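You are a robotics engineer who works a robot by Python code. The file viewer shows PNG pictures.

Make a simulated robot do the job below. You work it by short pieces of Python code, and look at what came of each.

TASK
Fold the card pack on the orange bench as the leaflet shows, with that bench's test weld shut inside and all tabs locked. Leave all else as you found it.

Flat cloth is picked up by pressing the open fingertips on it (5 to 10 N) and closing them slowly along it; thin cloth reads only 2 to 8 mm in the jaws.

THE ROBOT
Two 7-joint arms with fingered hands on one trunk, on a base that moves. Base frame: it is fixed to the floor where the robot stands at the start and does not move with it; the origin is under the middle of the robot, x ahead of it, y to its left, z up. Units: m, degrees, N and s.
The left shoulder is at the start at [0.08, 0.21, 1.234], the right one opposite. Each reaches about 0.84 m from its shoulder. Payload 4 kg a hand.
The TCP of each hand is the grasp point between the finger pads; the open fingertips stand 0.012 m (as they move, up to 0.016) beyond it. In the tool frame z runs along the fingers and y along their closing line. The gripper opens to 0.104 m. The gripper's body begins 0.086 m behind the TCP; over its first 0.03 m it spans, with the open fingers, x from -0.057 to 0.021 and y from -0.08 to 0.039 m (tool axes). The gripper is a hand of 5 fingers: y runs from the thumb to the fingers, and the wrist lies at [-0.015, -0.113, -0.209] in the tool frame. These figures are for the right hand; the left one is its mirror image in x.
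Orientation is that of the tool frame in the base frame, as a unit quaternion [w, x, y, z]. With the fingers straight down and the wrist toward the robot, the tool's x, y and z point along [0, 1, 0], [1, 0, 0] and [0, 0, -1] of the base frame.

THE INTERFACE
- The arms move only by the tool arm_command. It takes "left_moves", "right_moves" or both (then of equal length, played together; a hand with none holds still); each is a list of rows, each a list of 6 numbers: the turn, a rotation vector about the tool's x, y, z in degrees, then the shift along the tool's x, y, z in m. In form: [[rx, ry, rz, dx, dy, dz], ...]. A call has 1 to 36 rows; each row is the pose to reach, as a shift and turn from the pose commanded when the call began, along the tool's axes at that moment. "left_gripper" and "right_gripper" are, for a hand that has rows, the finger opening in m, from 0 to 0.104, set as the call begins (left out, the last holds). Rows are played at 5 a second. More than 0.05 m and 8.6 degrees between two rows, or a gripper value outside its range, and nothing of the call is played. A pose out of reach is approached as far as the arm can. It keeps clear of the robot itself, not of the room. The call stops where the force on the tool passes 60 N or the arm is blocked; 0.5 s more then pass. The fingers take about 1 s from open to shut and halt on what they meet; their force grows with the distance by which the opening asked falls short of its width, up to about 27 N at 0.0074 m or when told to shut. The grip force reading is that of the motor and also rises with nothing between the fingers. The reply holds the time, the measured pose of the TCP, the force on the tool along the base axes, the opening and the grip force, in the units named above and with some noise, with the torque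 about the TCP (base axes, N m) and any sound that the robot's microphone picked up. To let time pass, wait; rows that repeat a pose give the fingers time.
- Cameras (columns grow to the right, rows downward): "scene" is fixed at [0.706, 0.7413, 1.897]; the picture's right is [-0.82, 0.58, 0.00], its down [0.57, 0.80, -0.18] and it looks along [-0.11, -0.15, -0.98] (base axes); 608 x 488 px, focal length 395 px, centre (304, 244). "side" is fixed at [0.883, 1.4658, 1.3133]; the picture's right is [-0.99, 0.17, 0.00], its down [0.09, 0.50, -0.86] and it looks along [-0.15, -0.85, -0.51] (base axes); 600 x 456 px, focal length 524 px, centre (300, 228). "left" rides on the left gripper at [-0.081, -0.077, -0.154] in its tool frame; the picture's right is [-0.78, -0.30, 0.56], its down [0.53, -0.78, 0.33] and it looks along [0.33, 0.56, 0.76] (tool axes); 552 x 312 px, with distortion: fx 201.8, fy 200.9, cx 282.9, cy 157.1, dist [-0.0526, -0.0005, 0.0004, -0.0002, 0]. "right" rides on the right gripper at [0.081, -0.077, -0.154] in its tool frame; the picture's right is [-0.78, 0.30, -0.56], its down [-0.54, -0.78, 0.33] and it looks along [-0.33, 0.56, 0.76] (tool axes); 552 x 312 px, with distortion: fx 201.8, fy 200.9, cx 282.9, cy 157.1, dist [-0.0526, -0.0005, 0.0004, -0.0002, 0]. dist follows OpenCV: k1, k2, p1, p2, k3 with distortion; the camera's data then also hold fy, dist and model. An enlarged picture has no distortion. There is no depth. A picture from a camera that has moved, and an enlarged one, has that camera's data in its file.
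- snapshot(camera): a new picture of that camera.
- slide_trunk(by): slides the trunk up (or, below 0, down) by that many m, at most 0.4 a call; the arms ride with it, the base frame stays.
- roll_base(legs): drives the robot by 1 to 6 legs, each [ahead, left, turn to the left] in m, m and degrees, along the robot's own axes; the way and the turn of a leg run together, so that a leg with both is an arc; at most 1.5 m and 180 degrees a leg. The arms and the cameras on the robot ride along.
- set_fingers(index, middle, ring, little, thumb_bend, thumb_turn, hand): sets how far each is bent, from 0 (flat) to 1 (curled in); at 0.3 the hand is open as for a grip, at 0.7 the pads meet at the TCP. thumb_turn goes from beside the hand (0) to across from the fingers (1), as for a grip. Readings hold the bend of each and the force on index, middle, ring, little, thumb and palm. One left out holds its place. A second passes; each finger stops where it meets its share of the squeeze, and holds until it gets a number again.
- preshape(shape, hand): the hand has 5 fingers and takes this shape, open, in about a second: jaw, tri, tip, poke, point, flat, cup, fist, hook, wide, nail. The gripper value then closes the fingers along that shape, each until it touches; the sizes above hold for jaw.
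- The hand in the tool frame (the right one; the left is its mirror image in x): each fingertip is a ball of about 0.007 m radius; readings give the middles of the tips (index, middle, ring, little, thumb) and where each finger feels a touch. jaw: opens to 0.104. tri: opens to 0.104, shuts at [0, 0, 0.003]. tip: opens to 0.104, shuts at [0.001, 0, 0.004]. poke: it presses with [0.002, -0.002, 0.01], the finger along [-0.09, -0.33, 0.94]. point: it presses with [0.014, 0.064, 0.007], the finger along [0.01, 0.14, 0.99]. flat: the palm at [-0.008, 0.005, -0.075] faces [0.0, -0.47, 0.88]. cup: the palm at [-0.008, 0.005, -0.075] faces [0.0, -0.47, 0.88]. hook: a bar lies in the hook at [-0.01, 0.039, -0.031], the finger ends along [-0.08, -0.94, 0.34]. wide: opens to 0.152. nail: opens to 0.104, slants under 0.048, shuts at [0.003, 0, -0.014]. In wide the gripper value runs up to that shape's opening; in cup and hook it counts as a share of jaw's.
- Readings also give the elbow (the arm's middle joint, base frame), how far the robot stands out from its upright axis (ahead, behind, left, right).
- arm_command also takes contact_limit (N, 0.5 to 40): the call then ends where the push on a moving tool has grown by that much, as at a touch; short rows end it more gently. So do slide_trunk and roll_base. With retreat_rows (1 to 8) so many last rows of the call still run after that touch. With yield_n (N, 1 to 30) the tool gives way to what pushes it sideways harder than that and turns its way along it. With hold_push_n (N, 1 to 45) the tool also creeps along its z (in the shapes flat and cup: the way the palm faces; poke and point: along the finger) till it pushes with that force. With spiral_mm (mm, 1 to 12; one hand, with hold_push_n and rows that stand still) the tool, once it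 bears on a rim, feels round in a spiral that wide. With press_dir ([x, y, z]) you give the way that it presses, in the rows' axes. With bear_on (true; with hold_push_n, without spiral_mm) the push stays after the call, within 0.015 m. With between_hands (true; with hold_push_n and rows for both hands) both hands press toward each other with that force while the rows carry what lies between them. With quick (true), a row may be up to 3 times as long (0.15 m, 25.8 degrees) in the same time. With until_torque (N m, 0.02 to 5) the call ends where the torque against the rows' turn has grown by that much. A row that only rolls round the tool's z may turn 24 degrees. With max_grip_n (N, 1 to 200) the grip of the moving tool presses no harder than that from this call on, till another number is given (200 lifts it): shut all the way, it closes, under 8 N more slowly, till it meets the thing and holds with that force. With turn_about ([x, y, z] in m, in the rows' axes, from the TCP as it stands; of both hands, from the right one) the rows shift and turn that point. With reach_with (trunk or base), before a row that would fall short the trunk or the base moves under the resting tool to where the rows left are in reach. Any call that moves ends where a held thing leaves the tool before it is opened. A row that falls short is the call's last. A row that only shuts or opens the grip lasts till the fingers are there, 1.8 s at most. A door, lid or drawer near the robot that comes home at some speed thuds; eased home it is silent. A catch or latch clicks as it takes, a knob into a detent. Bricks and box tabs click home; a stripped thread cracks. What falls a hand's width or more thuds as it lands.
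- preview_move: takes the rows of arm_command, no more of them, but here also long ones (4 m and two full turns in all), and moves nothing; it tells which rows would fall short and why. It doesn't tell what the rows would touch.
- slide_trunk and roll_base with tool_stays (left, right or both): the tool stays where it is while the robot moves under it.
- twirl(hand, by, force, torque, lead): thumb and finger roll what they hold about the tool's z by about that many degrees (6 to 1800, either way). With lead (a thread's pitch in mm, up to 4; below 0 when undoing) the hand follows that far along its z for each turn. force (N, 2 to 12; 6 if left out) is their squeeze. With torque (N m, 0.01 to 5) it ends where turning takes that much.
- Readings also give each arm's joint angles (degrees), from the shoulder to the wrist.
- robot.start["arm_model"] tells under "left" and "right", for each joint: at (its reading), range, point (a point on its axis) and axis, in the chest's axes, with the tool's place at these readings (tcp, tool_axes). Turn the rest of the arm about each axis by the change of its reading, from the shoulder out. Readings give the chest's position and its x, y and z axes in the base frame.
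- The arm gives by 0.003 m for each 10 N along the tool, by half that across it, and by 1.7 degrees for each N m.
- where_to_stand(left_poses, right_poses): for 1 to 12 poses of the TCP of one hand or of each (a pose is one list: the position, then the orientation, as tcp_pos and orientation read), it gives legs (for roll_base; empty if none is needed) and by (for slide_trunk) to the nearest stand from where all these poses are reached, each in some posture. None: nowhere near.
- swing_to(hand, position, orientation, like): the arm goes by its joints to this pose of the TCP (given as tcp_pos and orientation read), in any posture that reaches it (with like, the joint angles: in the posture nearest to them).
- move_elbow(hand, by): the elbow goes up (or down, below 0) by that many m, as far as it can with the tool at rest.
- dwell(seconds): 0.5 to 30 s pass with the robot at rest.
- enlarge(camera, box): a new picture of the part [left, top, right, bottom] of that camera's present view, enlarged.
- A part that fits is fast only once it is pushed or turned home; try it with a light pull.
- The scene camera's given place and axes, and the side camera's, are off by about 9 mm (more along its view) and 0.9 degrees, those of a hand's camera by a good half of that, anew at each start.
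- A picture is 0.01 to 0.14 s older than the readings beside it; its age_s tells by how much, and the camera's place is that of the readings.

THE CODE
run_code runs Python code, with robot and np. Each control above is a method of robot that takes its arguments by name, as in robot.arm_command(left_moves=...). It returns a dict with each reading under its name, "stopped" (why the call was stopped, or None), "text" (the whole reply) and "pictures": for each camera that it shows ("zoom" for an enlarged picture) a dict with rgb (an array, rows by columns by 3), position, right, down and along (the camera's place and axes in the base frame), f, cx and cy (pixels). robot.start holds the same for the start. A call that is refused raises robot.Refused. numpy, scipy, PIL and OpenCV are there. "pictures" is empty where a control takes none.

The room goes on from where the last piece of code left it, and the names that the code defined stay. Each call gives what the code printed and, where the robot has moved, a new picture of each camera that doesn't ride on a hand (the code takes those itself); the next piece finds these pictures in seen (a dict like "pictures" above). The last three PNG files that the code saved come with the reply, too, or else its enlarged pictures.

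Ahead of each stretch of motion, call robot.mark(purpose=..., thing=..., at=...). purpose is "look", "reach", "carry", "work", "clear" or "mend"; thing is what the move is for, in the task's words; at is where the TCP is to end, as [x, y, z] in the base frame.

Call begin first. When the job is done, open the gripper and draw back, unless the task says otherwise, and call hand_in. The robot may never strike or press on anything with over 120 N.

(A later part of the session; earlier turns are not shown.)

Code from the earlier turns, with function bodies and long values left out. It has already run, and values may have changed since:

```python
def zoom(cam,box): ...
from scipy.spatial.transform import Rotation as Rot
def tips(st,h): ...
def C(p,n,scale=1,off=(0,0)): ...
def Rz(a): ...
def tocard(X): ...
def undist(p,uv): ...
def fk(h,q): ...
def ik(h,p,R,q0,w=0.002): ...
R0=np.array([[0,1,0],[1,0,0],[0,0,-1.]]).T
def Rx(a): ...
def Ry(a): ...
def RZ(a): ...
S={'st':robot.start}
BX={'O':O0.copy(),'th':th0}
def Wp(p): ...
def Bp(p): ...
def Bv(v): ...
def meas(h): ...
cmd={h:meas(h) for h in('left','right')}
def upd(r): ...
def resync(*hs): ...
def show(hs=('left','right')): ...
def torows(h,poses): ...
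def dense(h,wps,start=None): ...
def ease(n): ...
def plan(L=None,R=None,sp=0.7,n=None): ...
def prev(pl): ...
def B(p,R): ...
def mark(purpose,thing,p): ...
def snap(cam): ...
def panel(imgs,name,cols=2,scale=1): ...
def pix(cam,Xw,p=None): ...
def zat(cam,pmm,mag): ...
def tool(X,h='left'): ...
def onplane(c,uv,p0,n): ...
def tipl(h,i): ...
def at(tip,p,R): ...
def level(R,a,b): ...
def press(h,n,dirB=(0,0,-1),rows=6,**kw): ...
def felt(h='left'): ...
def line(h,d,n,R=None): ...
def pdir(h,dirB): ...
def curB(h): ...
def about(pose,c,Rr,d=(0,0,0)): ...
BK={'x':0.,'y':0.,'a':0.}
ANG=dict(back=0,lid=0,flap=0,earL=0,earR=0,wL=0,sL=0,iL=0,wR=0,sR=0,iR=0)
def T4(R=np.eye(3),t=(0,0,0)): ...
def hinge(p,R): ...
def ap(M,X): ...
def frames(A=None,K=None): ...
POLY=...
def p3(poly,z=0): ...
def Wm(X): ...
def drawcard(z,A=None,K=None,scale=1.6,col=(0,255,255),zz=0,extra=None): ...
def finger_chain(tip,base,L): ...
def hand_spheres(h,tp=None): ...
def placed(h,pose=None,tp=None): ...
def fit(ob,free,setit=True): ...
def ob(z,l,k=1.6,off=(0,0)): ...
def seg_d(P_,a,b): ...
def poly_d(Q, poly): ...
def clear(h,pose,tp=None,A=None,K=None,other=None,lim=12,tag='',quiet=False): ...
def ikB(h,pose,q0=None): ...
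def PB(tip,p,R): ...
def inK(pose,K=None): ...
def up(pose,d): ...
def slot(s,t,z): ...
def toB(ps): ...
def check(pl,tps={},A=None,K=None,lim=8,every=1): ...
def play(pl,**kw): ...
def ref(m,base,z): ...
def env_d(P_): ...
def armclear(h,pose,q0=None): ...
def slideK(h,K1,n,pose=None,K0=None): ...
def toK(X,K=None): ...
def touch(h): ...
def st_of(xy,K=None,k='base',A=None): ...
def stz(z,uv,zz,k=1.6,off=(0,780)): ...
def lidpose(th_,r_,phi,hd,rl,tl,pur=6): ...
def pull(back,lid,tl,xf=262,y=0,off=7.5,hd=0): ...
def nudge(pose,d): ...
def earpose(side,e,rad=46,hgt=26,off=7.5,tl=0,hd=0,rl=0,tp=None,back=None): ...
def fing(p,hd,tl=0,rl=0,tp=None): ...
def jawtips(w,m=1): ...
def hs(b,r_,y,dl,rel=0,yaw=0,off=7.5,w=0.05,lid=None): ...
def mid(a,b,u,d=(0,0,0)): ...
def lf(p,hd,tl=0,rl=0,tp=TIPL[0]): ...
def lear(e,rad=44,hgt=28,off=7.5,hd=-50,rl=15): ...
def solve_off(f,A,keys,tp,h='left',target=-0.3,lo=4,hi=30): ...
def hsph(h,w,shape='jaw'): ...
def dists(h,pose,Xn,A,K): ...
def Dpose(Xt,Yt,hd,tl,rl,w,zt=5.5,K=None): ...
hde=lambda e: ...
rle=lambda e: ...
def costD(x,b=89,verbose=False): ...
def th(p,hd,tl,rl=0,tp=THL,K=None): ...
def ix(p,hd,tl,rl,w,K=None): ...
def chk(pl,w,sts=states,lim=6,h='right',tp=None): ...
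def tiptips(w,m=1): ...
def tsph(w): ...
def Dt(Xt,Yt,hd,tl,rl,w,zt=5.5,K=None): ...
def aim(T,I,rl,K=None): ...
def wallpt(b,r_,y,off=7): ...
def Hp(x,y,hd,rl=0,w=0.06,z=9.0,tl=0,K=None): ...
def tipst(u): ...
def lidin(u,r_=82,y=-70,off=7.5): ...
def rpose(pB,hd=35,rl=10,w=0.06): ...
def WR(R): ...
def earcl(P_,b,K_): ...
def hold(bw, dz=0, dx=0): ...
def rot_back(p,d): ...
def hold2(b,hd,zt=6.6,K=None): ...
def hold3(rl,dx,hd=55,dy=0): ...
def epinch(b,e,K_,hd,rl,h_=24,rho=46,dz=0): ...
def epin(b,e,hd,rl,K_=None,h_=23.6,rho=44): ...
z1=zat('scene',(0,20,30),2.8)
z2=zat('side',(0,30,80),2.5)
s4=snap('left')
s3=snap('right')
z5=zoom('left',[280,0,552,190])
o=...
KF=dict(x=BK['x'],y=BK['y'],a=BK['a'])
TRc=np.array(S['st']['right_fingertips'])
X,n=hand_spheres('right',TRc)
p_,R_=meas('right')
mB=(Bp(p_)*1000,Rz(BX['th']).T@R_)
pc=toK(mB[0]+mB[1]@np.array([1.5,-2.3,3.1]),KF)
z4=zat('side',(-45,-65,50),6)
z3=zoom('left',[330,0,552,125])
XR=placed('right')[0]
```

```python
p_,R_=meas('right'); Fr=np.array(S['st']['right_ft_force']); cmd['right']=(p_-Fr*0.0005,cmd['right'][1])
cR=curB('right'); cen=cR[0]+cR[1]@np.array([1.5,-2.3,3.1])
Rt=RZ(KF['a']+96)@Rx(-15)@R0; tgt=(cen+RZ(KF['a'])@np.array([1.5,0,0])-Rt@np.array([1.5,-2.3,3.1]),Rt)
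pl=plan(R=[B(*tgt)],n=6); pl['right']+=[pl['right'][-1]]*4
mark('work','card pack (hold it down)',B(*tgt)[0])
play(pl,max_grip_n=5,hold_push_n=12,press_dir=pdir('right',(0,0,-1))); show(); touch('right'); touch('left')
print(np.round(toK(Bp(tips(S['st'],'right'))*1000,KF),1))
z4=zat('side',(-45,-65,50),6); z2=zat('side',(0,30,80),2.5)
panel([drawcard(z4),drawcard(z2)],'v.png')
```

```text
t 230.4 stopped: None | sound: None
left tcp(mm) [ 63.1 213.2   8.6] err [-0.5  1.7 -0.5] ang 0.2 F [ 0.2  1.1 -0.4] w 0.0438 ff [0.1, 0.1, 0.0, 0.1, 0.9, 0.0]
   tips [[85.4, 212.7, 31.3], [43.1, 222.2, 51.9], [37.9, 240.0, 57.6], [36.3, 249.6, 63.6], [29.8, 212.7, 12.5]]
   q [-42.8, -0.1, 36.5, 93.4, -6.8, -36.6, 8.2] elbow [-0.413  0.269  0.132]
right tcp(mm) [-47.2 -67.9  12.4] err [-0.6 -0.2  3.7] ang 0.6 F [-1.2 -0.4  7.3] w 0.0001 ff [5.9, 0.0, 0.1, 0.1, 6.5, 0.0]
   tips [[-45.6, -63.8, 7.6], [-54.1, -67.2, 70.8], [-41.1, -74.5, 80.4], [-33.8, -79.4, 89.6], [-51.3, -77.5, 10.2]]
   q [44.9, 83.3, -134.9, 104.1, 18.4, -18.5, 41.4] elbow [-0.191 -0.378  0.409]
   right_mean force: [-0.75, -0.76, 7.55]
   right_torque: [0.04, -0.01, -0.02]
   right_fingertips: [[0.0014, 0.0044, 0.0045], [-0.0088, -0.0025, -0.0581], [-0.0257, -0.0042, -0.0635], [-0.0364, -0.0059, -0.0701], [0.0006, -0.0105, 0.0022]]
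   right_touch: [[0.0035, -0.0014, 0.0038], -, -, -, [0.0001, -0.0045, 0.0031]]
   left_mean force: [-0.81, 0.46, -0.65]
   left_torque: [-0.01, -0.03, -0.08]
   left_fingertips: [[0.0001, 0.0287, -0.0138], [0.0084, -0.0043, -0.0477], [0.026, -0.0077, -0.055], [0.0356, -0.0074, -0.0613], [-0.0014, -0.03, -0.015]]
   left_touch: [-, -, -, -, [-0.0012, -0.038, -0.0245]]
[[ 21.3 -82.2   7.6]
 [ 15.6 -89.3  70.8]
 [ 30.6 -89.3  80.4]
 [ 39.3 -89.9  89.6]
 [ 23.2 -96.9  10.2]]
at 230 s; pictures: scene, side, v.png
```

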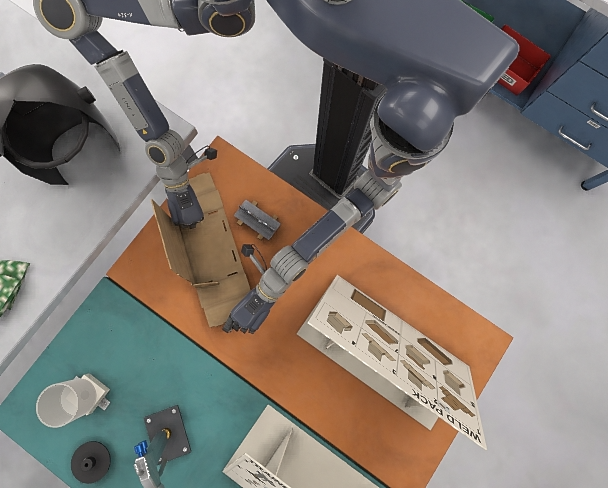

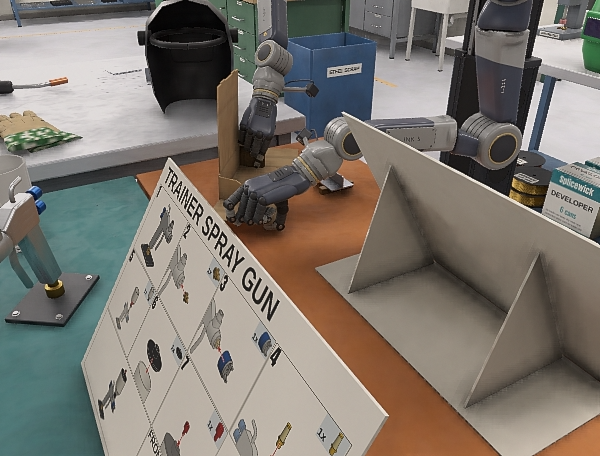

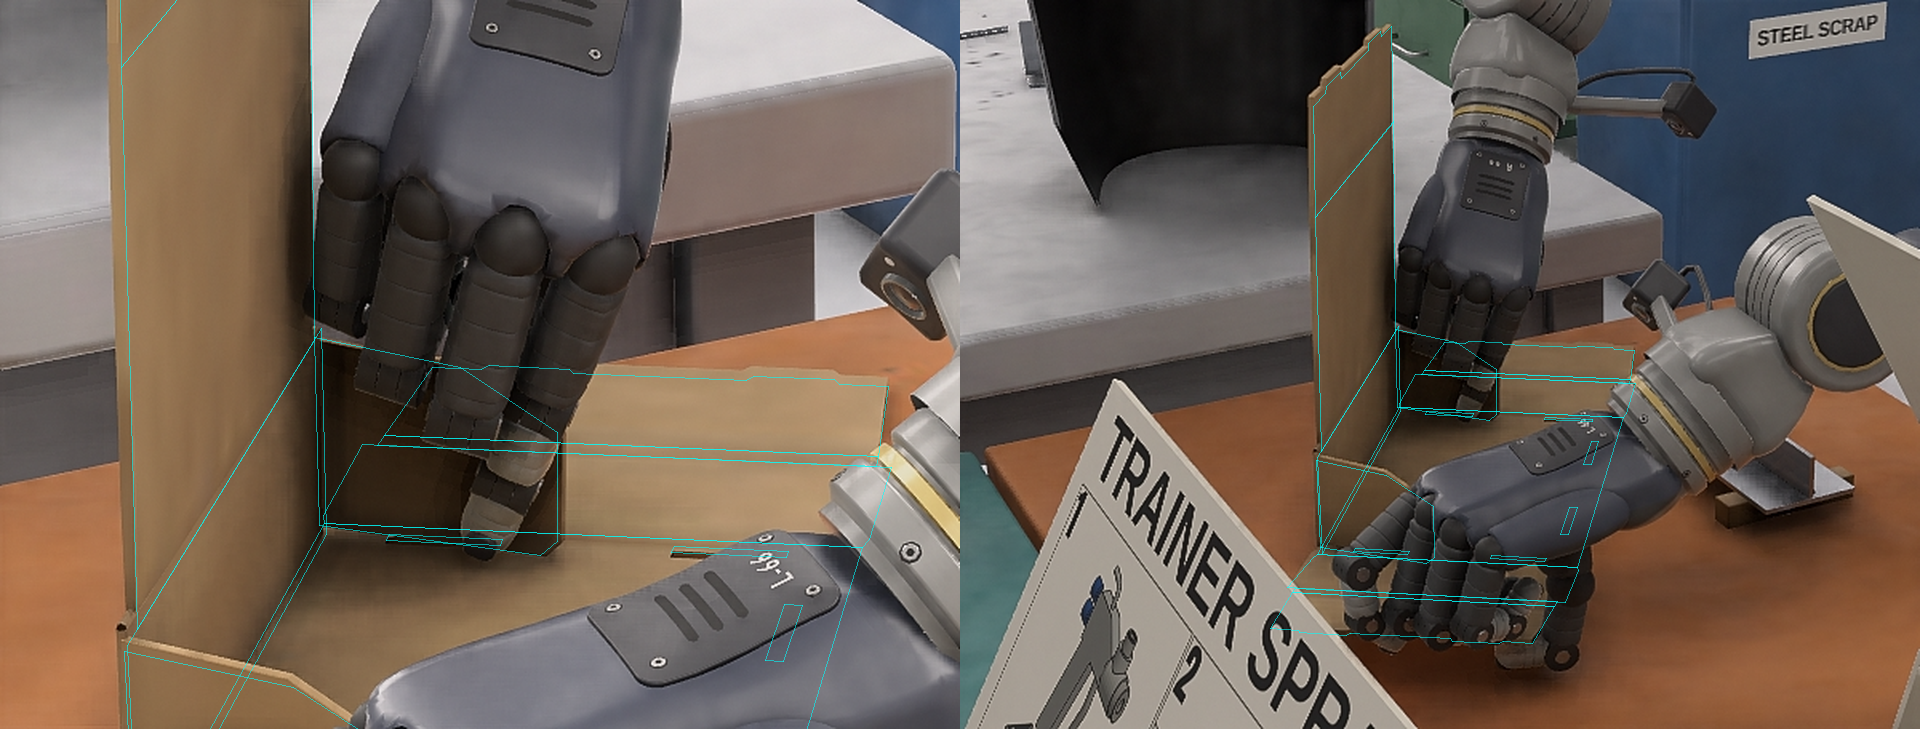

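```python
print([l for l in S['st']['text'].split('\n') if l.startswith('right') and ('bend' in l)])
mark('work','card pack (hold it down)',meas('right')[0])
r=upd(robot.set_fingers(index=0.42,hand='right')); show(('right',)); touch('right')
print([l for l in S['st']['text'].split('\n') if l.startswith('right') and ('bend' in l)])
print(np.round(toK(Bp(tips(S['st'],'right'))*1000,KF),1))
z4=zat('side',(-45,-65,50),6); z2=zat('side',(0,30,80),2.5)
panel([drawcard(z4),drawcard(z2)],'v.png')
```

```text
['right_bend: [0.69, 1.0, 1.0, 1.0, 0.69, 1.0]']
t 231.4 stopped: None | sound: None
right tcp(mm) [-46.  -66.7  11.9] err [0.6 0.9 3.2] ang 0.5 F [ 0.4 -0.8  6.1] w 0.0024 ff [5.0, 0.0, 0.1, 0.0, 1.4, 0.0]
   tips [[-44.7, -60.5, 7.3], [-52.7, -66.8, 69.4], [-39.8, -73.6, 79.9], [-33.5, -78.2, 89.2], [-50.0, -76.6, 7.6]]
   q [45.0, 83.2, -135.0, 104.0, 18.2, -18.4, 41.4] elbow [-0.191 -0.378  0.408]
   right_mean force: [-0.39, -0.61, 6.33]
   right_torque: [0.05, -0.02, 0.01]
   right_fingertips: [[0.0024, 0.0062, 0.004], [-0.009, -0.003, -0.0571], [-0.0257, -0.0042, -0.0635], [-0.0355, -0.006, -0.0705], [0.0009, -0.0106, 0.0042]]
   right_touch: [[0.0043, 0.0067, 0.011], -, -, -, [0.0014, -0.008, 0.007]]
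['right_bend: [0.7, 1.0, 1.0, 1.0, 0.69, 1.0]']
[[ 20.5 -78.9   7.3]
 [ 16.7 -88.3  69.4]
 [ 31.3 -87.8  79.9]
 [ 39.1 -88.7  89.2]
 [ 23.9 -95.4   7.6]]
at 231 s; pictures: scene, side, v.png
```

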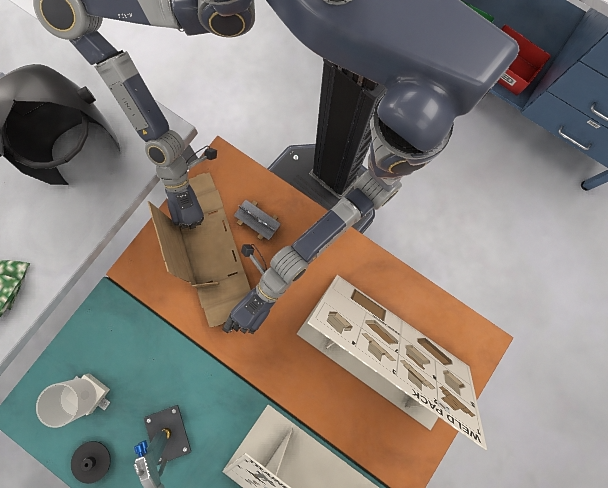

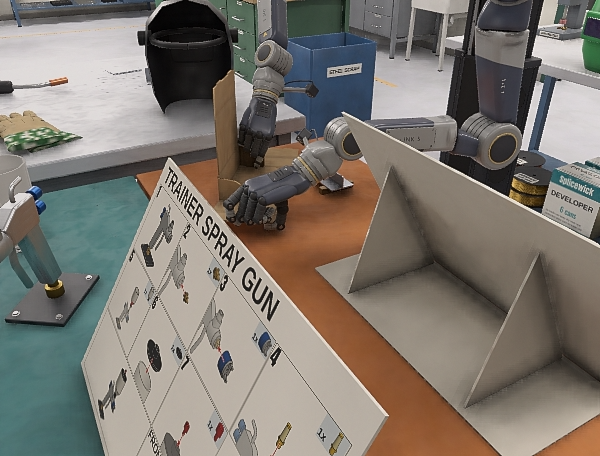

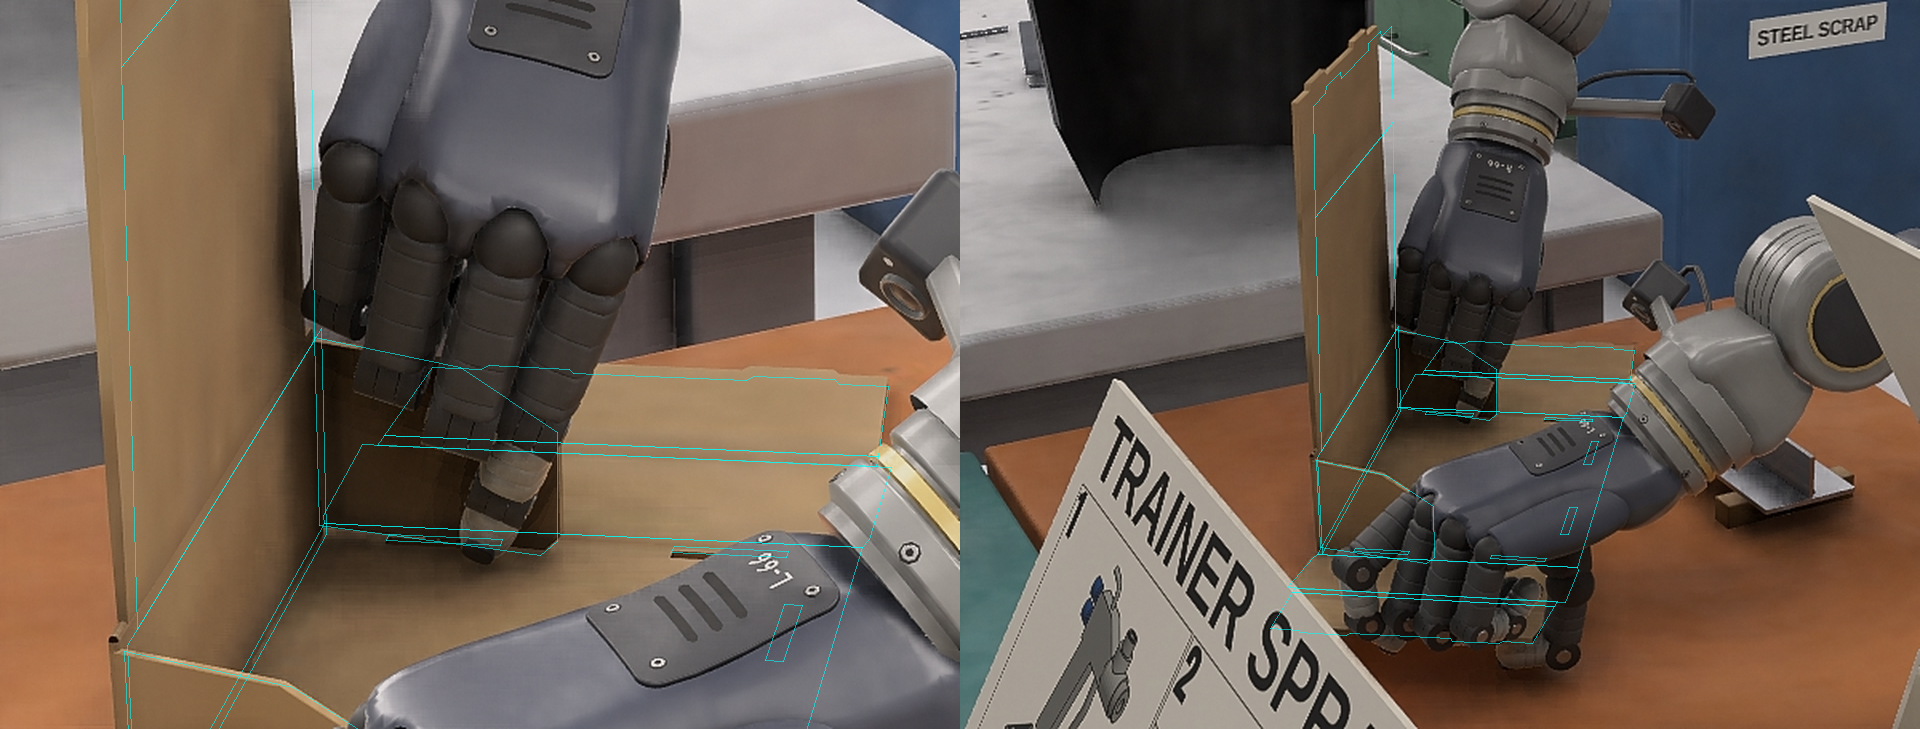

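```python
cR=curB('right'); cen=cR[0]+cR[1]@np.array([0,-8,4.])
Rr=cR[1]@Rx(0)@cR[1].T
ax=cR[1][:,1]; axh=np.cross(ax,[0,0,1]); axh/=np.linalg.norm(axh)
Rr=Rot.from_rotvec(axh*np.radians(5)).as_matrix(); print((Rr@ax)[2])
tgt=about(cR,cen,Rr,(0,0,3.2))
play({'right':[B(*mid(cR,tgt,0.6)),B(*tgt)]}); show(('right',)); touch('right')
r=upd(robot.set_fingers(index=0.42,hand='right')); show(('right',)); touch('right')
print([l for l in S['st']['text'].split('\n') if l.startswith('right') and ('bend' in l)])
print(np.round(toK(Bp(tips(S['st'],'right'))*1000,KF),1))
z4=zat('side',(-45,-65,50),6); z2=zat('side',(0,30,80),2.5)
panel([drawcard(z4),drawcard(z2)],'v.png')
```

```text
0.0871557427476582
t 232.4 stopped: None | sound: None
right tcp(mm) [-45.5 -69.4  13.1] err [ 1.2 -1.4  0.5] ang 0.4 F [-0.4 -0.2  0.4] w 0.0088 ff [0.1, 1.0, 0.0, 0.1, 0.8, 0.0]
   tips [[-41.1, -58.2, 8.6], [-54.4, -74.1, 70.1], [-41.9, -81.7, 80.5], [-35.9, -87.1, 89.6], [-49.0, -79.6, 9.1]]
   q [52.1, 78.9, -133.6, 103.9, 12.9, -14.3, 39.5] elbow [-0.222 -0.401  0.386]
   right_torque: [-0.04, 0.02, 0.0]
   right_fingertips: [[0.0018, 0.0116, 0.0052], [-0.009, -0.003, -0.0571], [-0.0257, -0.0042, -0.0635], [-0.0355, -0.006, -0.0705], [0.0, -0.011, 0.0032]]
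   right_touch: [-, [-0.01, 0.0011, -0.0311], -, -, [-0.0019, -0.0039, 0.0042]]
t 233.4 stopped: None | sound: None
right tcp(mm) [-45.5 -69.1  13. ] err [ 1.2 -1.1  0.4] ang 0.3 F [0.4 0.3 1.6] w 0.0146 ff [0.0, 1.2, 0.1, 0.0, 0.8, 0.1]
   tips [[-40.1, -50.7, 8.0], [-54.3, -74.2, 71.3], [-41.9, -81.6, 80.3], [-35.9, -87.0, 89.5], [-49.0, -79.2, 8.9]]
   q [52.1, 78.9, -133.6, 103.9, 12.9, -14.4, 39.5] elbow [-0.221 -0.399  0.387]
   right_mean force: [-0.17, -0.27, 1.23]
   right_torque: [-0.04, 0.01, 0.0]
   right_fingertips: [[0.0039, 0.0185, 0.0058], [-0.0095, -0.0031, -0.0584], [-0.0257, -0.0042, -0.0635], [-0.0355, -0.006, -0.0705], [0.0, -0.011, 0.0032]]
   right_touch: [-, [-0.0109, 0.0006, -0.0306], -, -, [-0.0018, -0.0041, 0.0042]]
['right_bend: [0.6, 1.0, 1.0, 1.0, 0.69, 1.0]']
[[ 19.7 -68.1   8. ]
 [ 19.  -95.5  71.3]
 [ 33.4 -95.8  80.3]
 [ 41.3 -97.6  89.5]
 [ 26.1 -97.3   8.9]]
at 233 s; pictures: scene, side, v.png
```

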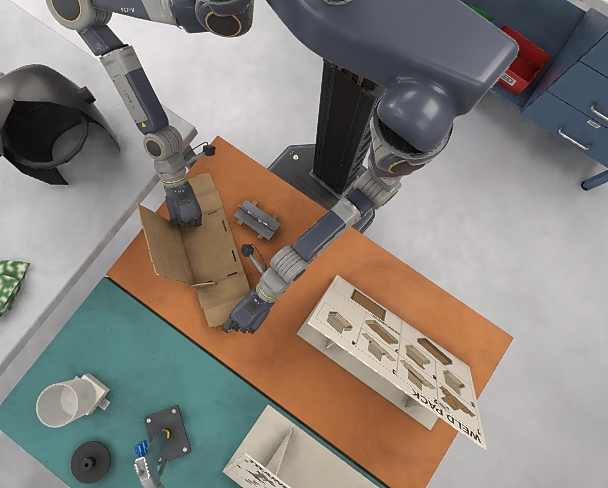

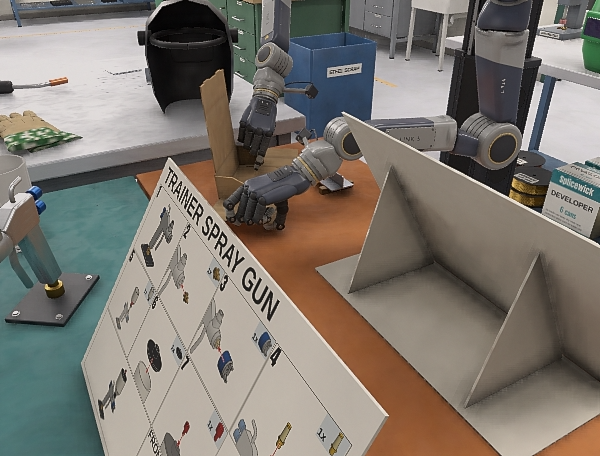

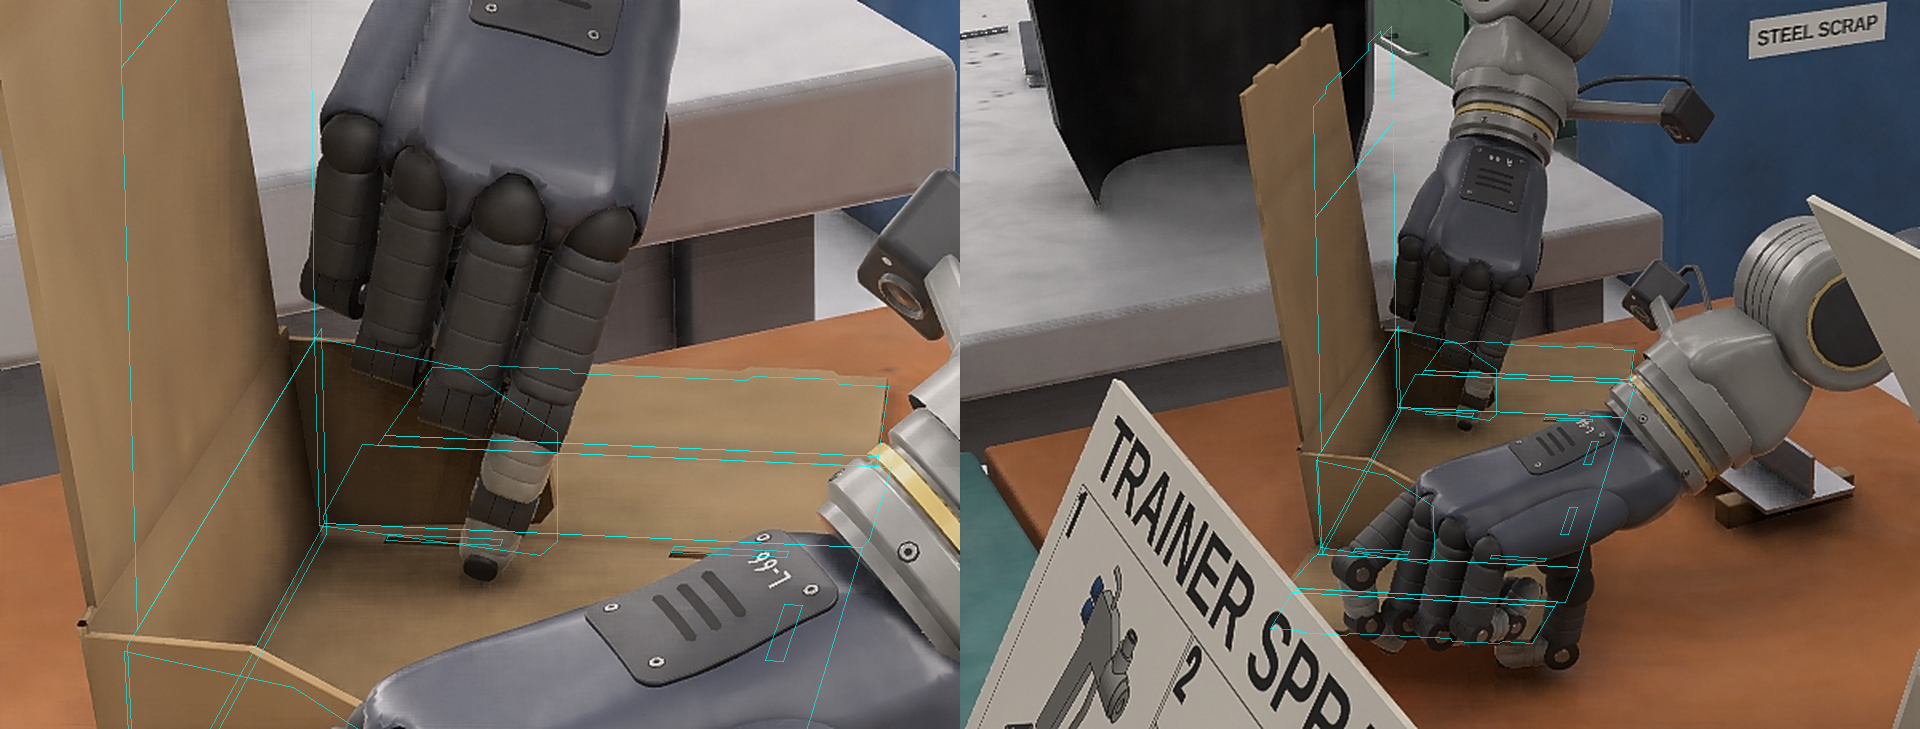

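```python
play({'right':[cmd['right']]*4},max_grip_n=200); show(('right',)); touch('right')
print([l for l in S['st']['text'].split('\n') if l.startswith('right') and ('bend' in l)])
print(np.round(toK(Bp(tips(S['st'],'right'))*1000,KF),1))
```

```text
t 234.3 stopped: None | sound: None
right tcp(mm) [-45.5 -69.1  13. ] err [ 1.2 -1.1  0.4] ang 0.3 F [-0.2  0.8  2.5] w 0.0339 ff [0.0, 1.2, 0.0, 0.0, 0.7, 0.1]
   tips [[-36.2, -32.5, 10.4], [-54.4, -74.2, 71.3], [-42.0, -81.6, 80.4], [-36.0, -87.0, 89.5], [-49.0, -79.2, 8.9]]
   q [52.1, 78.8, -133.6, 103.9, 12.9, -14.4, 39.5] elbow [-0.221 -0.399  0.387]
   right_mean force: [-0.17, -0.21, 1.35]
   right_torque: [-0.04, 0.01, -0.01]
   right_fingertips: [[0.0072, 0.0369, 0.004], [-0.0095, -0.0031, -0.0584], [-0.0257, -0.0042, -0.0635], [-0.0355, -0.006, -0.0705], [0.0, -0.011, 0.0032]]
   right_touch: [-, [-0.01, -0.0005, -0.0311], -, -, [-0.001, -0.0042, 0.0041]]
['right_bend: [0.47, 1.0, 1.0, 1.0, 0.69, 1.0]']
[[ 14.1 -50.3  10.4]
 [ 18.9 -95.5  71.3]
 [ 33.3 -95.9  80.4]
 [ 41.2 -97.6  89.5]
 [ 26.1 -97.3   8.9]]
at 234 s; pictures: scene, side
```

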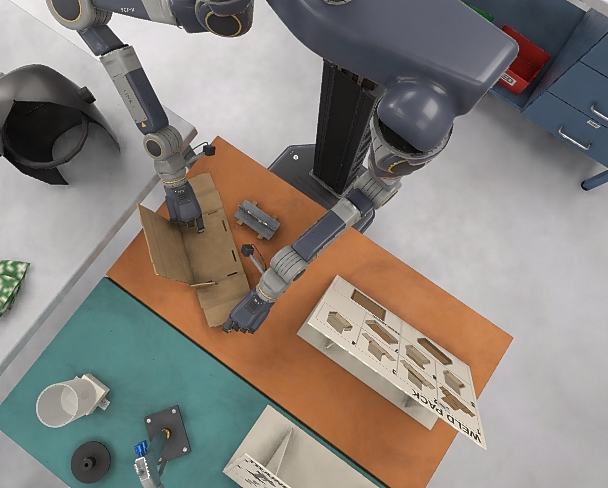

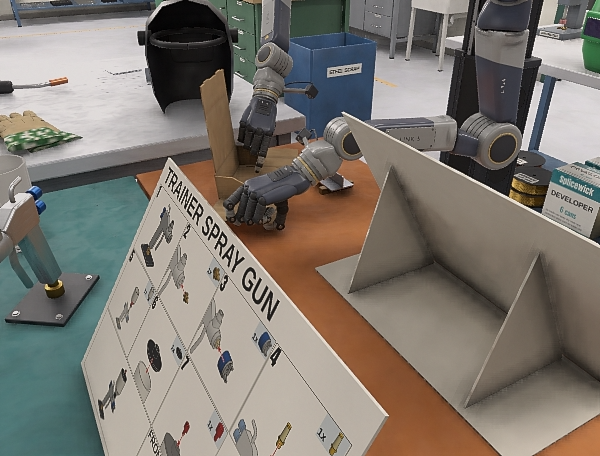

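```python
cR=curB('right'); cen=cR[0]+cR[1]@np.array([-10,0,-31.])
ax=cR[1][:,1]; axh=np.cross(ax,[0,0,1]); axh/=np.linalg.norm(axh)
tgt=about(cR,cen,Rot.from_rotvec(axh*np.radians(-1.0)).as_matrix(),RZ(KF['a'])@np.array([-4,0.5,-3.2]))
mark('work','card pack (hold it down)',B(*tgt)[0])
play({'right':[B(*mid(cR,tgt,u)) for u in(0.35,0.75,1)]})
press('right',25,rows=6,bear_on=True); show(); touch('right'); touch('left')
print(np.round(toK(Bp(tips(S['st'],'right'))*1000,KF),1))
BK.update(rx=0); ANG.update(back=86,lid=0,earR=95,wL=9,earL=80)
z1=zat('scene',(0,20,30),2.8); z2=zat('side',(0,30,80),2.5); s4=snap('left'); s3=snap('right')
panel([drawcard(z1),drawcard(z2)],'v.png',cols=2); panel([s3,s4],'w.png',scale=1.7)
```

```text
t 236.7 stopped: None | sound: None
left tcp(mm) [ 63.1 211.9   9. ] err [-0.5  0.5 -0.1] ang 0.2 F [ 0.5 -0.  -1. ] w 0.0453 ff [0.0, 0.0, 0.0, 0.0, 0.9, 0.0]
   tips [[85.3, 211.5, 31.8], [42.9, 220.8, 52.3], [37.6, 238.6, 58.0], [36.0, 248.2, 64.0], [29.0, 211.9, 11.9]]
   q [-42.7, 0.1, 36.5, 93.1, -6.9, -36.4, 8.2] elbow [-0.412  0.266  0.13 ]
right tcp(mm) [-51.  -64.7  11.6] err [-0.9 -1.3 12.9] ang 0.5 F [-1.8 -2.6 25.7] w 0.0388 ff [4.5, 0.9, 0.1, 0.0, 21.1, 0.1]
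   tips [[-39.8, -24.8, 7.9], [-59.6, -68.7, 70.0], [-47.2, -75.9, 79.2], [-41.2, -81.1, 88.4], [-51.5, -77.8, 9.2]]
   q [50.9, 78.3, -133.7, 104.0, 13.1, -16.4, 39.5] elbow [-0.221 -0.396  0.385]
   right_mean force: [-1.49, -3.0, 21.29]
   right_torque: [-0.14, -0.02, -0.14]
   right_fingertips: [[0.007, 0.0408, 0.0047], [-0.0095, -0.0031, -0.0584], [-0.0257, -0.0042, -0.0635], [-0.0355, -0.006, -0.0705], [-0.0042, -0.0123, 0.0028]]
   right_touch: [[0.0107, 0.0436, 0.0115], [-0.0098, 0.0023, -0.0304], -, -, [-0.002, -0.0138, 0.0123]]
   left_mean force: [0.13, 0.08, -0.56]
   left_torque: [0.02, 0.0, 0.02]
   left_fingertips: [[0.0001, 0.0287, -0.0138], [0.0084, -0.0043, -0.0477], [0.026, -0.0077, -0.055], [0.0356, -0.0074, -0.0613], [-0.0009, -0.031, -0.0145]]
   left_touch: [-, -, -, -, [-0.0018, -0.0396, -0.0252]]
[[  7.2 -45.4   7.9]
 [ 11.6 -93.3  70. ]
 [ 26.  -93.5  79.2]
 [ 33.8 -95.1  88.4]
 [ 23.2 -97.3   9.2]]
at 237 s; pictures: scene, side, v.png, w.png
```

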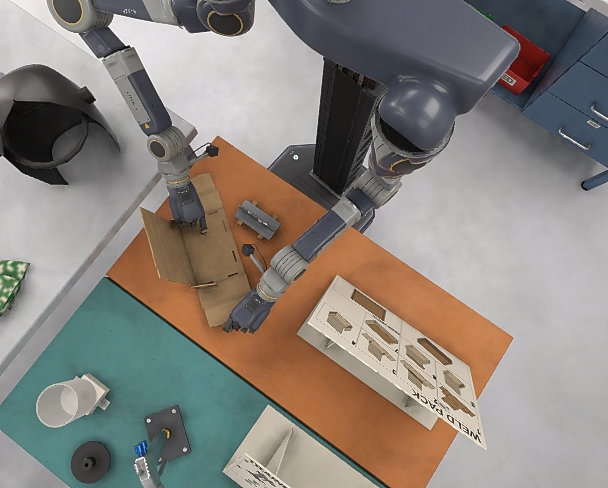

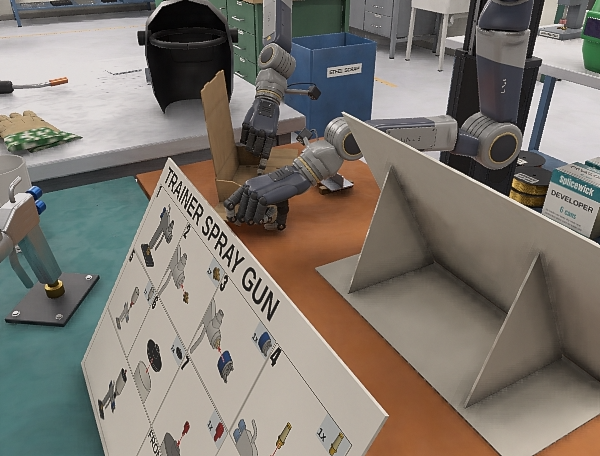

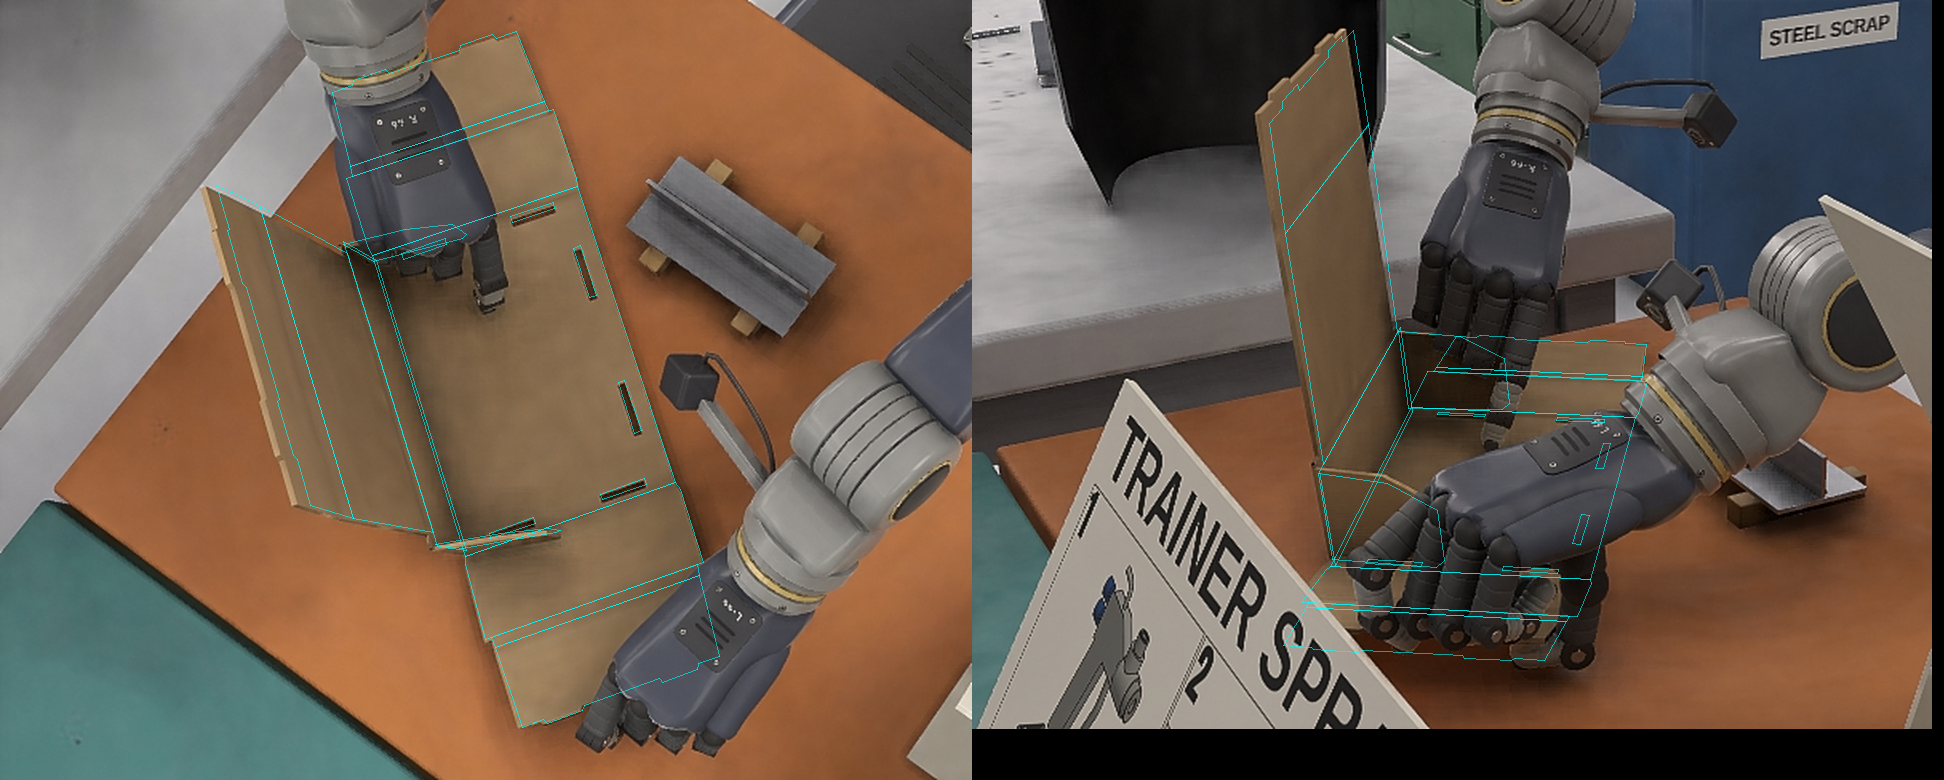

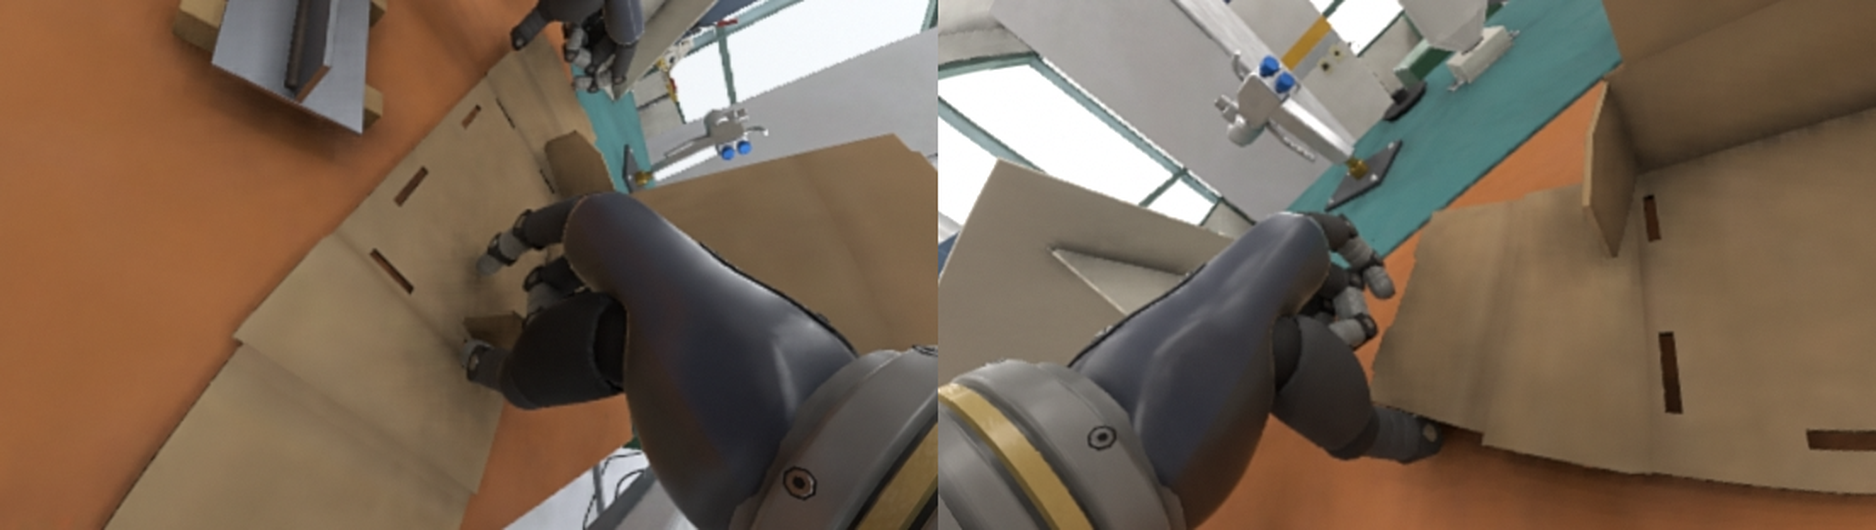

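```python
o=ob(z1,[((205,187),'flap',(291,-84.2,-1.3)),((293,505),'flap',(291,84.2,-1.3)),((433,545),'back',(119.5,95.5,-1.3)),((533,214),'base',(-35,-92)),((586,272),'base',(-54.4,-45)),((630,407),'base',(-54.4,45)),((622,490),'base',(-35,92))])
o+=ob(z2,[((1258,115),'flap',(291,84.2,-1.3)),((1345,32),'flap',(291,-84.2,-1.3)),((1316,466),'back',(119.5,95.5,-1.3))],off=(972,0))
fit(o,['x','y','a','rx','back','lid'])
KF=dict(x=BK['x'],y=BK['y'],a=BK['a'])
NL=np.array(S['st']['left_fingertips']); NL[4]=[-0.001,-0.0305,-0.0145]
resync('left'); print(np.round(toK(Bp(tips(S['st'],'left'))*1000,KF),1))
def wingpose(A,fi,X,r_,hd,tl,rl=0,off=7.3,side='L',tp=None,K=None):
    s=1 if side=='L' else -1; tp=NL if tp is None else tp
    c=ap(frames(A,K)['i'+side],(X,s*(158.8+r_),-2.7-off))
    return PB(tp[fi]*1000,c,RZ((K or BK)['a']+hd)@Ry(-tl)@Rx(rl)@R0)
def wsolve(A,fi,X,r_,hd,tl,rl=0,side='L',tp=None,target=0,quiet=False,K=None):
    h='left' if side=='L' else 'right'; tp=NL if tp is None else tp; Xs,n=hand_spheres(h,tp); Mi=np.linalg.inv(frames(A,K)['i'+side]); s=1 if side=='L' else -1
    for off in np.arange(45,0,-0.25):
        P_=wingpose(A,fi,X,r_,hd,tl,rl,off,side,tp,K); Q=ap(Mi,Xs[:,:3]@P_[1].T+P_[0]); d=poly_d(Q,POLY['i'+side])-Xs[:,3]
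        if d.min()<=target: break
    i=d.argmin()
    if not quiet:
        c=clear(h,P_,tp,A=A,K=K,lim=6,quiet=True,other=placed('right' if h=='left' else 'left')[0]); c={k:v for k,v in c.items() if k!='i'+side+':'+n[i]}
        print([round(A[k+side]) for k in 'wsi'],'off',off,'touch',n[i],'X %.0f r %.0f'%(Q[i,0],s*Q[i,1]-158.8),c,np.round(toK(P_[0]+P_[1]@tp[fi]*1000,KF)).tolist())
    return P_
AL=lambda a1,a2,a3:dict(wL=a1,sL=a2,iL=a3)
phA=[]
for a1,hd,tl,r_ in((5,28,20,37),(15,28,20,36),(30,26,20,36),(45,22,20,36),(60,15,20,36),(75,7,17,36),(86,0,12,37)):
    phA.append(wsolve(AL(a1,3,2),4,-50,r_,hd,tl))
print(armclear('left',phA[-1]))
```

```text
{'x': np.float64(-23.4), 'y': np.float64(19.1), 'a': np.float64(-29.8), 'rx': np.float64(0.9), 'back': np.float64(85.9), 'lid': np.float64(-1.5)} res [-0.7 -1.5  1.2 -0.5  0.2  0.9  0.4 -0.2 -0.1  0.4 -0.2  0.4  0.3  0.2 -0.7  1.1 -0.6 -1.7  0.1  0. ]
[[ -1.1 221.   31.8]
 [-42.6 208.   52.3]
 [-56.  220.8  58. ]
 [-62.2 228.3  64. ]
 [-50.2 193.3  11.9]]
[5, 3, 2] off 45.0 touch thumb X -74 r 30 {'bench:thtip': -8.0, 'bench:thumb': -10.0, 'bench:f2': -2.3, 'bench:f1': -6.5, 'bench:f1tip': 0.0, 'bench:f0tip': -7.3, 'bench:f3': 5.9, 'bench:f2tip': 5.0, 'bench:f0': -3.5, 'iL:f1tip': 3.0} [-50.0, 203.0, -30.0]
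[15, 3, 2] off 45.0 touch thumb X -74 r 38 {'bench:thtip': -8.0, 'bench:thumb': -9.5, 'bench:f0tip': 3.9} [-50.0, 207.0, -12.0]
[30, 3, 2] off 45.0 touch thumb X -74 r 52 {} [-50.0, 206.0, 16.0]
[45, 3, 2] off 10.0 touch thtip X -60 r 32 {'iL:thumb': 1.1} [-50.0, 172.0, 66.0]
[60, 3, 2] off 10.0 touch thtip X -61 r 33 {'iL:thumb': 2.2} [-50.0, 153.0, 82.0]
[75, 3, 2] off 9.25 touch thtip X -61 r 34 {'iL:thumb': 3.2} [-50.0, 129.0, 94.0]
[86, 3, 2] off 8.0 touch thtip X -61 r 37 {'iL:thumb': 4.4, 'iL:f0tip': 1.9, 'iL:f0': 1.8} [-50.0, 110.0, 99.0]
(array([-39.,   9.,  33., 106.,  15., -69., -25.]), np.float64(0.0), array([-376.,  232.,  133.]), array([-110.,  214.,  272.]), {})
at 237 s; pictures: none, as the robot has not moved
```

```python
def wsolve(A,fi,X,r_,hd,tl,rl=0,side='L',tp=None,target=0,quiet=False,K=None,o0=13):
    h='left' if side=='L' else 'right'; tp=NL if tp is None else tp; Xs,n=hand_spheres(h,tp); Mi=np.linalg.inv(frames(A,K)['i'+side]); s=1 if side=='L' else -1
    for off in np.arange(o0,0,-0.25):
        P_=wingpose(A,fi,X,r_,hd,tl,rl,off,side,tp,K); Q=ap(Mi,Xs[:,:3]@P_[1].T+P_[0]); d=poly_d(Q,POLY['i'+side])-Xs[:,3]
        if d.min()<=target: break
    i=d.argmin()
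    if not quiet:
        c=clear(h,P_,tp,A=A,K=K,lim=6,quiet=True,other=placed('right' if h=='left' else 'left')[0]); c={k:v for k,v in c.items() if k!='i'+side+':'+n[i]}
        print([round(A[k+side]) for k in 'wsi'],'off',off,'touch',n[i],'X %.0f r %.0f'%(Q[i,0],s*Q[i,1]-158.8),c,np.round(toK(P_[0]+P_[1]@tp[fi]*1000,KF)).tolist())
    return P_
phA=[]
for a1,hd,tl,r_ in((7,28,20,36),(15,28,20,36),(30,26,20,37),(45,22,20,38),(60,15,20,39),(75,7,17,39),(86,0,12,40)):
    phA.append(wsolve(AL(a1,3,2),4,-50.5,r_,hd,tl))
pl=plan(L=[B(*p) for p in phA[1:]],n=22)
q=None
for p in pl['left'][::4]:
    q,e,el,wr,o_=armclear('left',toB(p),q); print(q,e,el,wr,o_)
```

```text
[7, 3, 2] off 13.0 touch thumb X -72 r 27 {'bench:thtip': -2.2, 'bench:thumb': -5.7, 'iL:thtip': 5.7, 'iL:f1': 3.7} [-50.0, 196.0, 4.0]
[15, 3, 2] off 13.0 touch thumb X -72 r 29 {'iL:thtip': 4.9, 'iL:f1': 4.4} [-50.0, 195.0, 18.0]
[30, 3, 2] off 9.25 touch thtip X -61 r 32 {'iL:thumb': 1.4} [-50.0, 186.0, 46.0]
[45, 3, 2] off 10.0 touch thtip X -61 r 34 {'iL:thumb': 1.7} [-50.0, 173.0, 67.0]
[60, 3, 2] off 9.75 touch thtip X -61 r 36 {'iL:thumb': 2.7} [-50.0, 154.0, 85.0]
[75, 3, 2] off 9.25 touch thtip X -62 r 37 {'iL:thumb': 4.0} [-50.0, 130.0, 97.0]
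[86, 3, 2] off 8.0 touch thtip X -62 r 40 {'iL:thumb': 5.0, 'iL:f0tip': 2.6, 'iL:f0': 3.9} [-50.0, 110.0, 102.0]
[-42.   1.  37.  93.  -5. -37.   6.] 0.0 [-411.  260.  131.] [-115.  233.  170.] {}
[-42.   1.  37.  99.  -2. -43.   1.] 0.0 [-409.  258.  131.] [-119.  231.  205.] {}
[-42.   2.  36. 104.   5. -49.  -7.] 0.0 [-407.  256.  131.] [-125.  230.  232.] {}
[-41.   3.  36. 106.  11. -55. -15.] 0.0 [-401.  251.  131.] [-125.  228.  248.] {}
[-41.   6.  35. 107.  14. -62. -21.] 0.0 [-390.  242.  131.] [-120.  222.  262.] {}
[-40.   9.  34. 106.  15. -69. -25.] 0.0 [-376.  231.  133.] [-111.  215.  274.] {}
at 237 s; pictures: none, as the robot has not moved
```

```python
phA[1]=wingpose(AL(15,3,2),4,-50.5,35,28,20,0,8.5)
pl=plan(L=[B(*p) for p in phA[1:5]],n=15)
mark('work','card pack left side wall',B(*phA[4])[0])
play(pl); show(); touch('right'); touch('left')
ANG.update(AL(60,3,2))
z1=zat('scene',(0,60,30),3.2); z2=zat('side',(10,90,60),3.2); s4=snap('left'); s3=snap('right')
panel([drawcard(z1),drawcard(z2)],'v.png',cols=2); panel([s3,s4],'w.png',scale=1.7)
```

```text
t 240.7 stopped: None | sound: None
left tcp(mm) [ 45.  171.5  82.9] err [3.2 1.4 1. ] ang 0.3 F [-0.3  0.8 -1.6] w 0.0446 ff [0.0, 0.0, 0.1, 0.0, 1.0, 0.0]
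   tips [[66.5, 165.9, 105.7], [27.3, 184.7, 126.2], [26.3, 203.2, 131.9], [26.9, 212.9, 137.9], [13.1, 178.5, 86.2]]
   q [-41.4, 1.9, 35.4, 106.1, 8.6, -51.2, -11.1] elbow [-0.404  0.261  0.13 ]
right tcp(mm) [-50.6 -64.5  11.1] err [-0.4 -1.1 12.3] ang 0.7 F [-2.3 -2.1 24.7] w 0.0447 ff [3.2, 3.6, 0.0, 0.0, 20.0, 0.1]
   tips [[-34.7, -18.2, 10.2], [-59.5, -68.6, 69.5], [-47.1, -75.8, 78.7], [-41.1, -81.1, 87.9], [-49.6, -75.7, 8.4]]
   q [51.0, 78.0, -133.7, 104.0, 12.9, -16.5, 39.3] elbow [-0.219 -0.397  0.378]
   right_torque: [-0.15, -0.12, -0.06]
   right_fingertips: [[0.0047, 0.0487, 0.0032], [-0.0095, -0.0031, -0.0584], [-0.0257, -0.0042, -0.0635], [-0.0355, -0.006, -0.0705], [-0.0046, -0.01, 0.0033]]
   right_touch: [[0.0082, 0.0522, 0.0095], [-0.0106, 0.0007, -0.0307], -, -, [-0.0014, -0.0123, 0.0114]]
   left_torque: [0.0, -0.07, -0.01]
   left_fingertips: [[0.0001, 0.0287, -0.0138], [0.0084, -0.0043, -0.0477], [0.026, -0.0077, -0.055], [0.0356, -0.0074, -0.0613], [-0.0013, -0.0295, -0.0144]]
   left_touch: [-, -, -, -, [-0.0065, -0.044, -0.0231]]
at 241 s; pictures: scene, side, v.png, w.png
```

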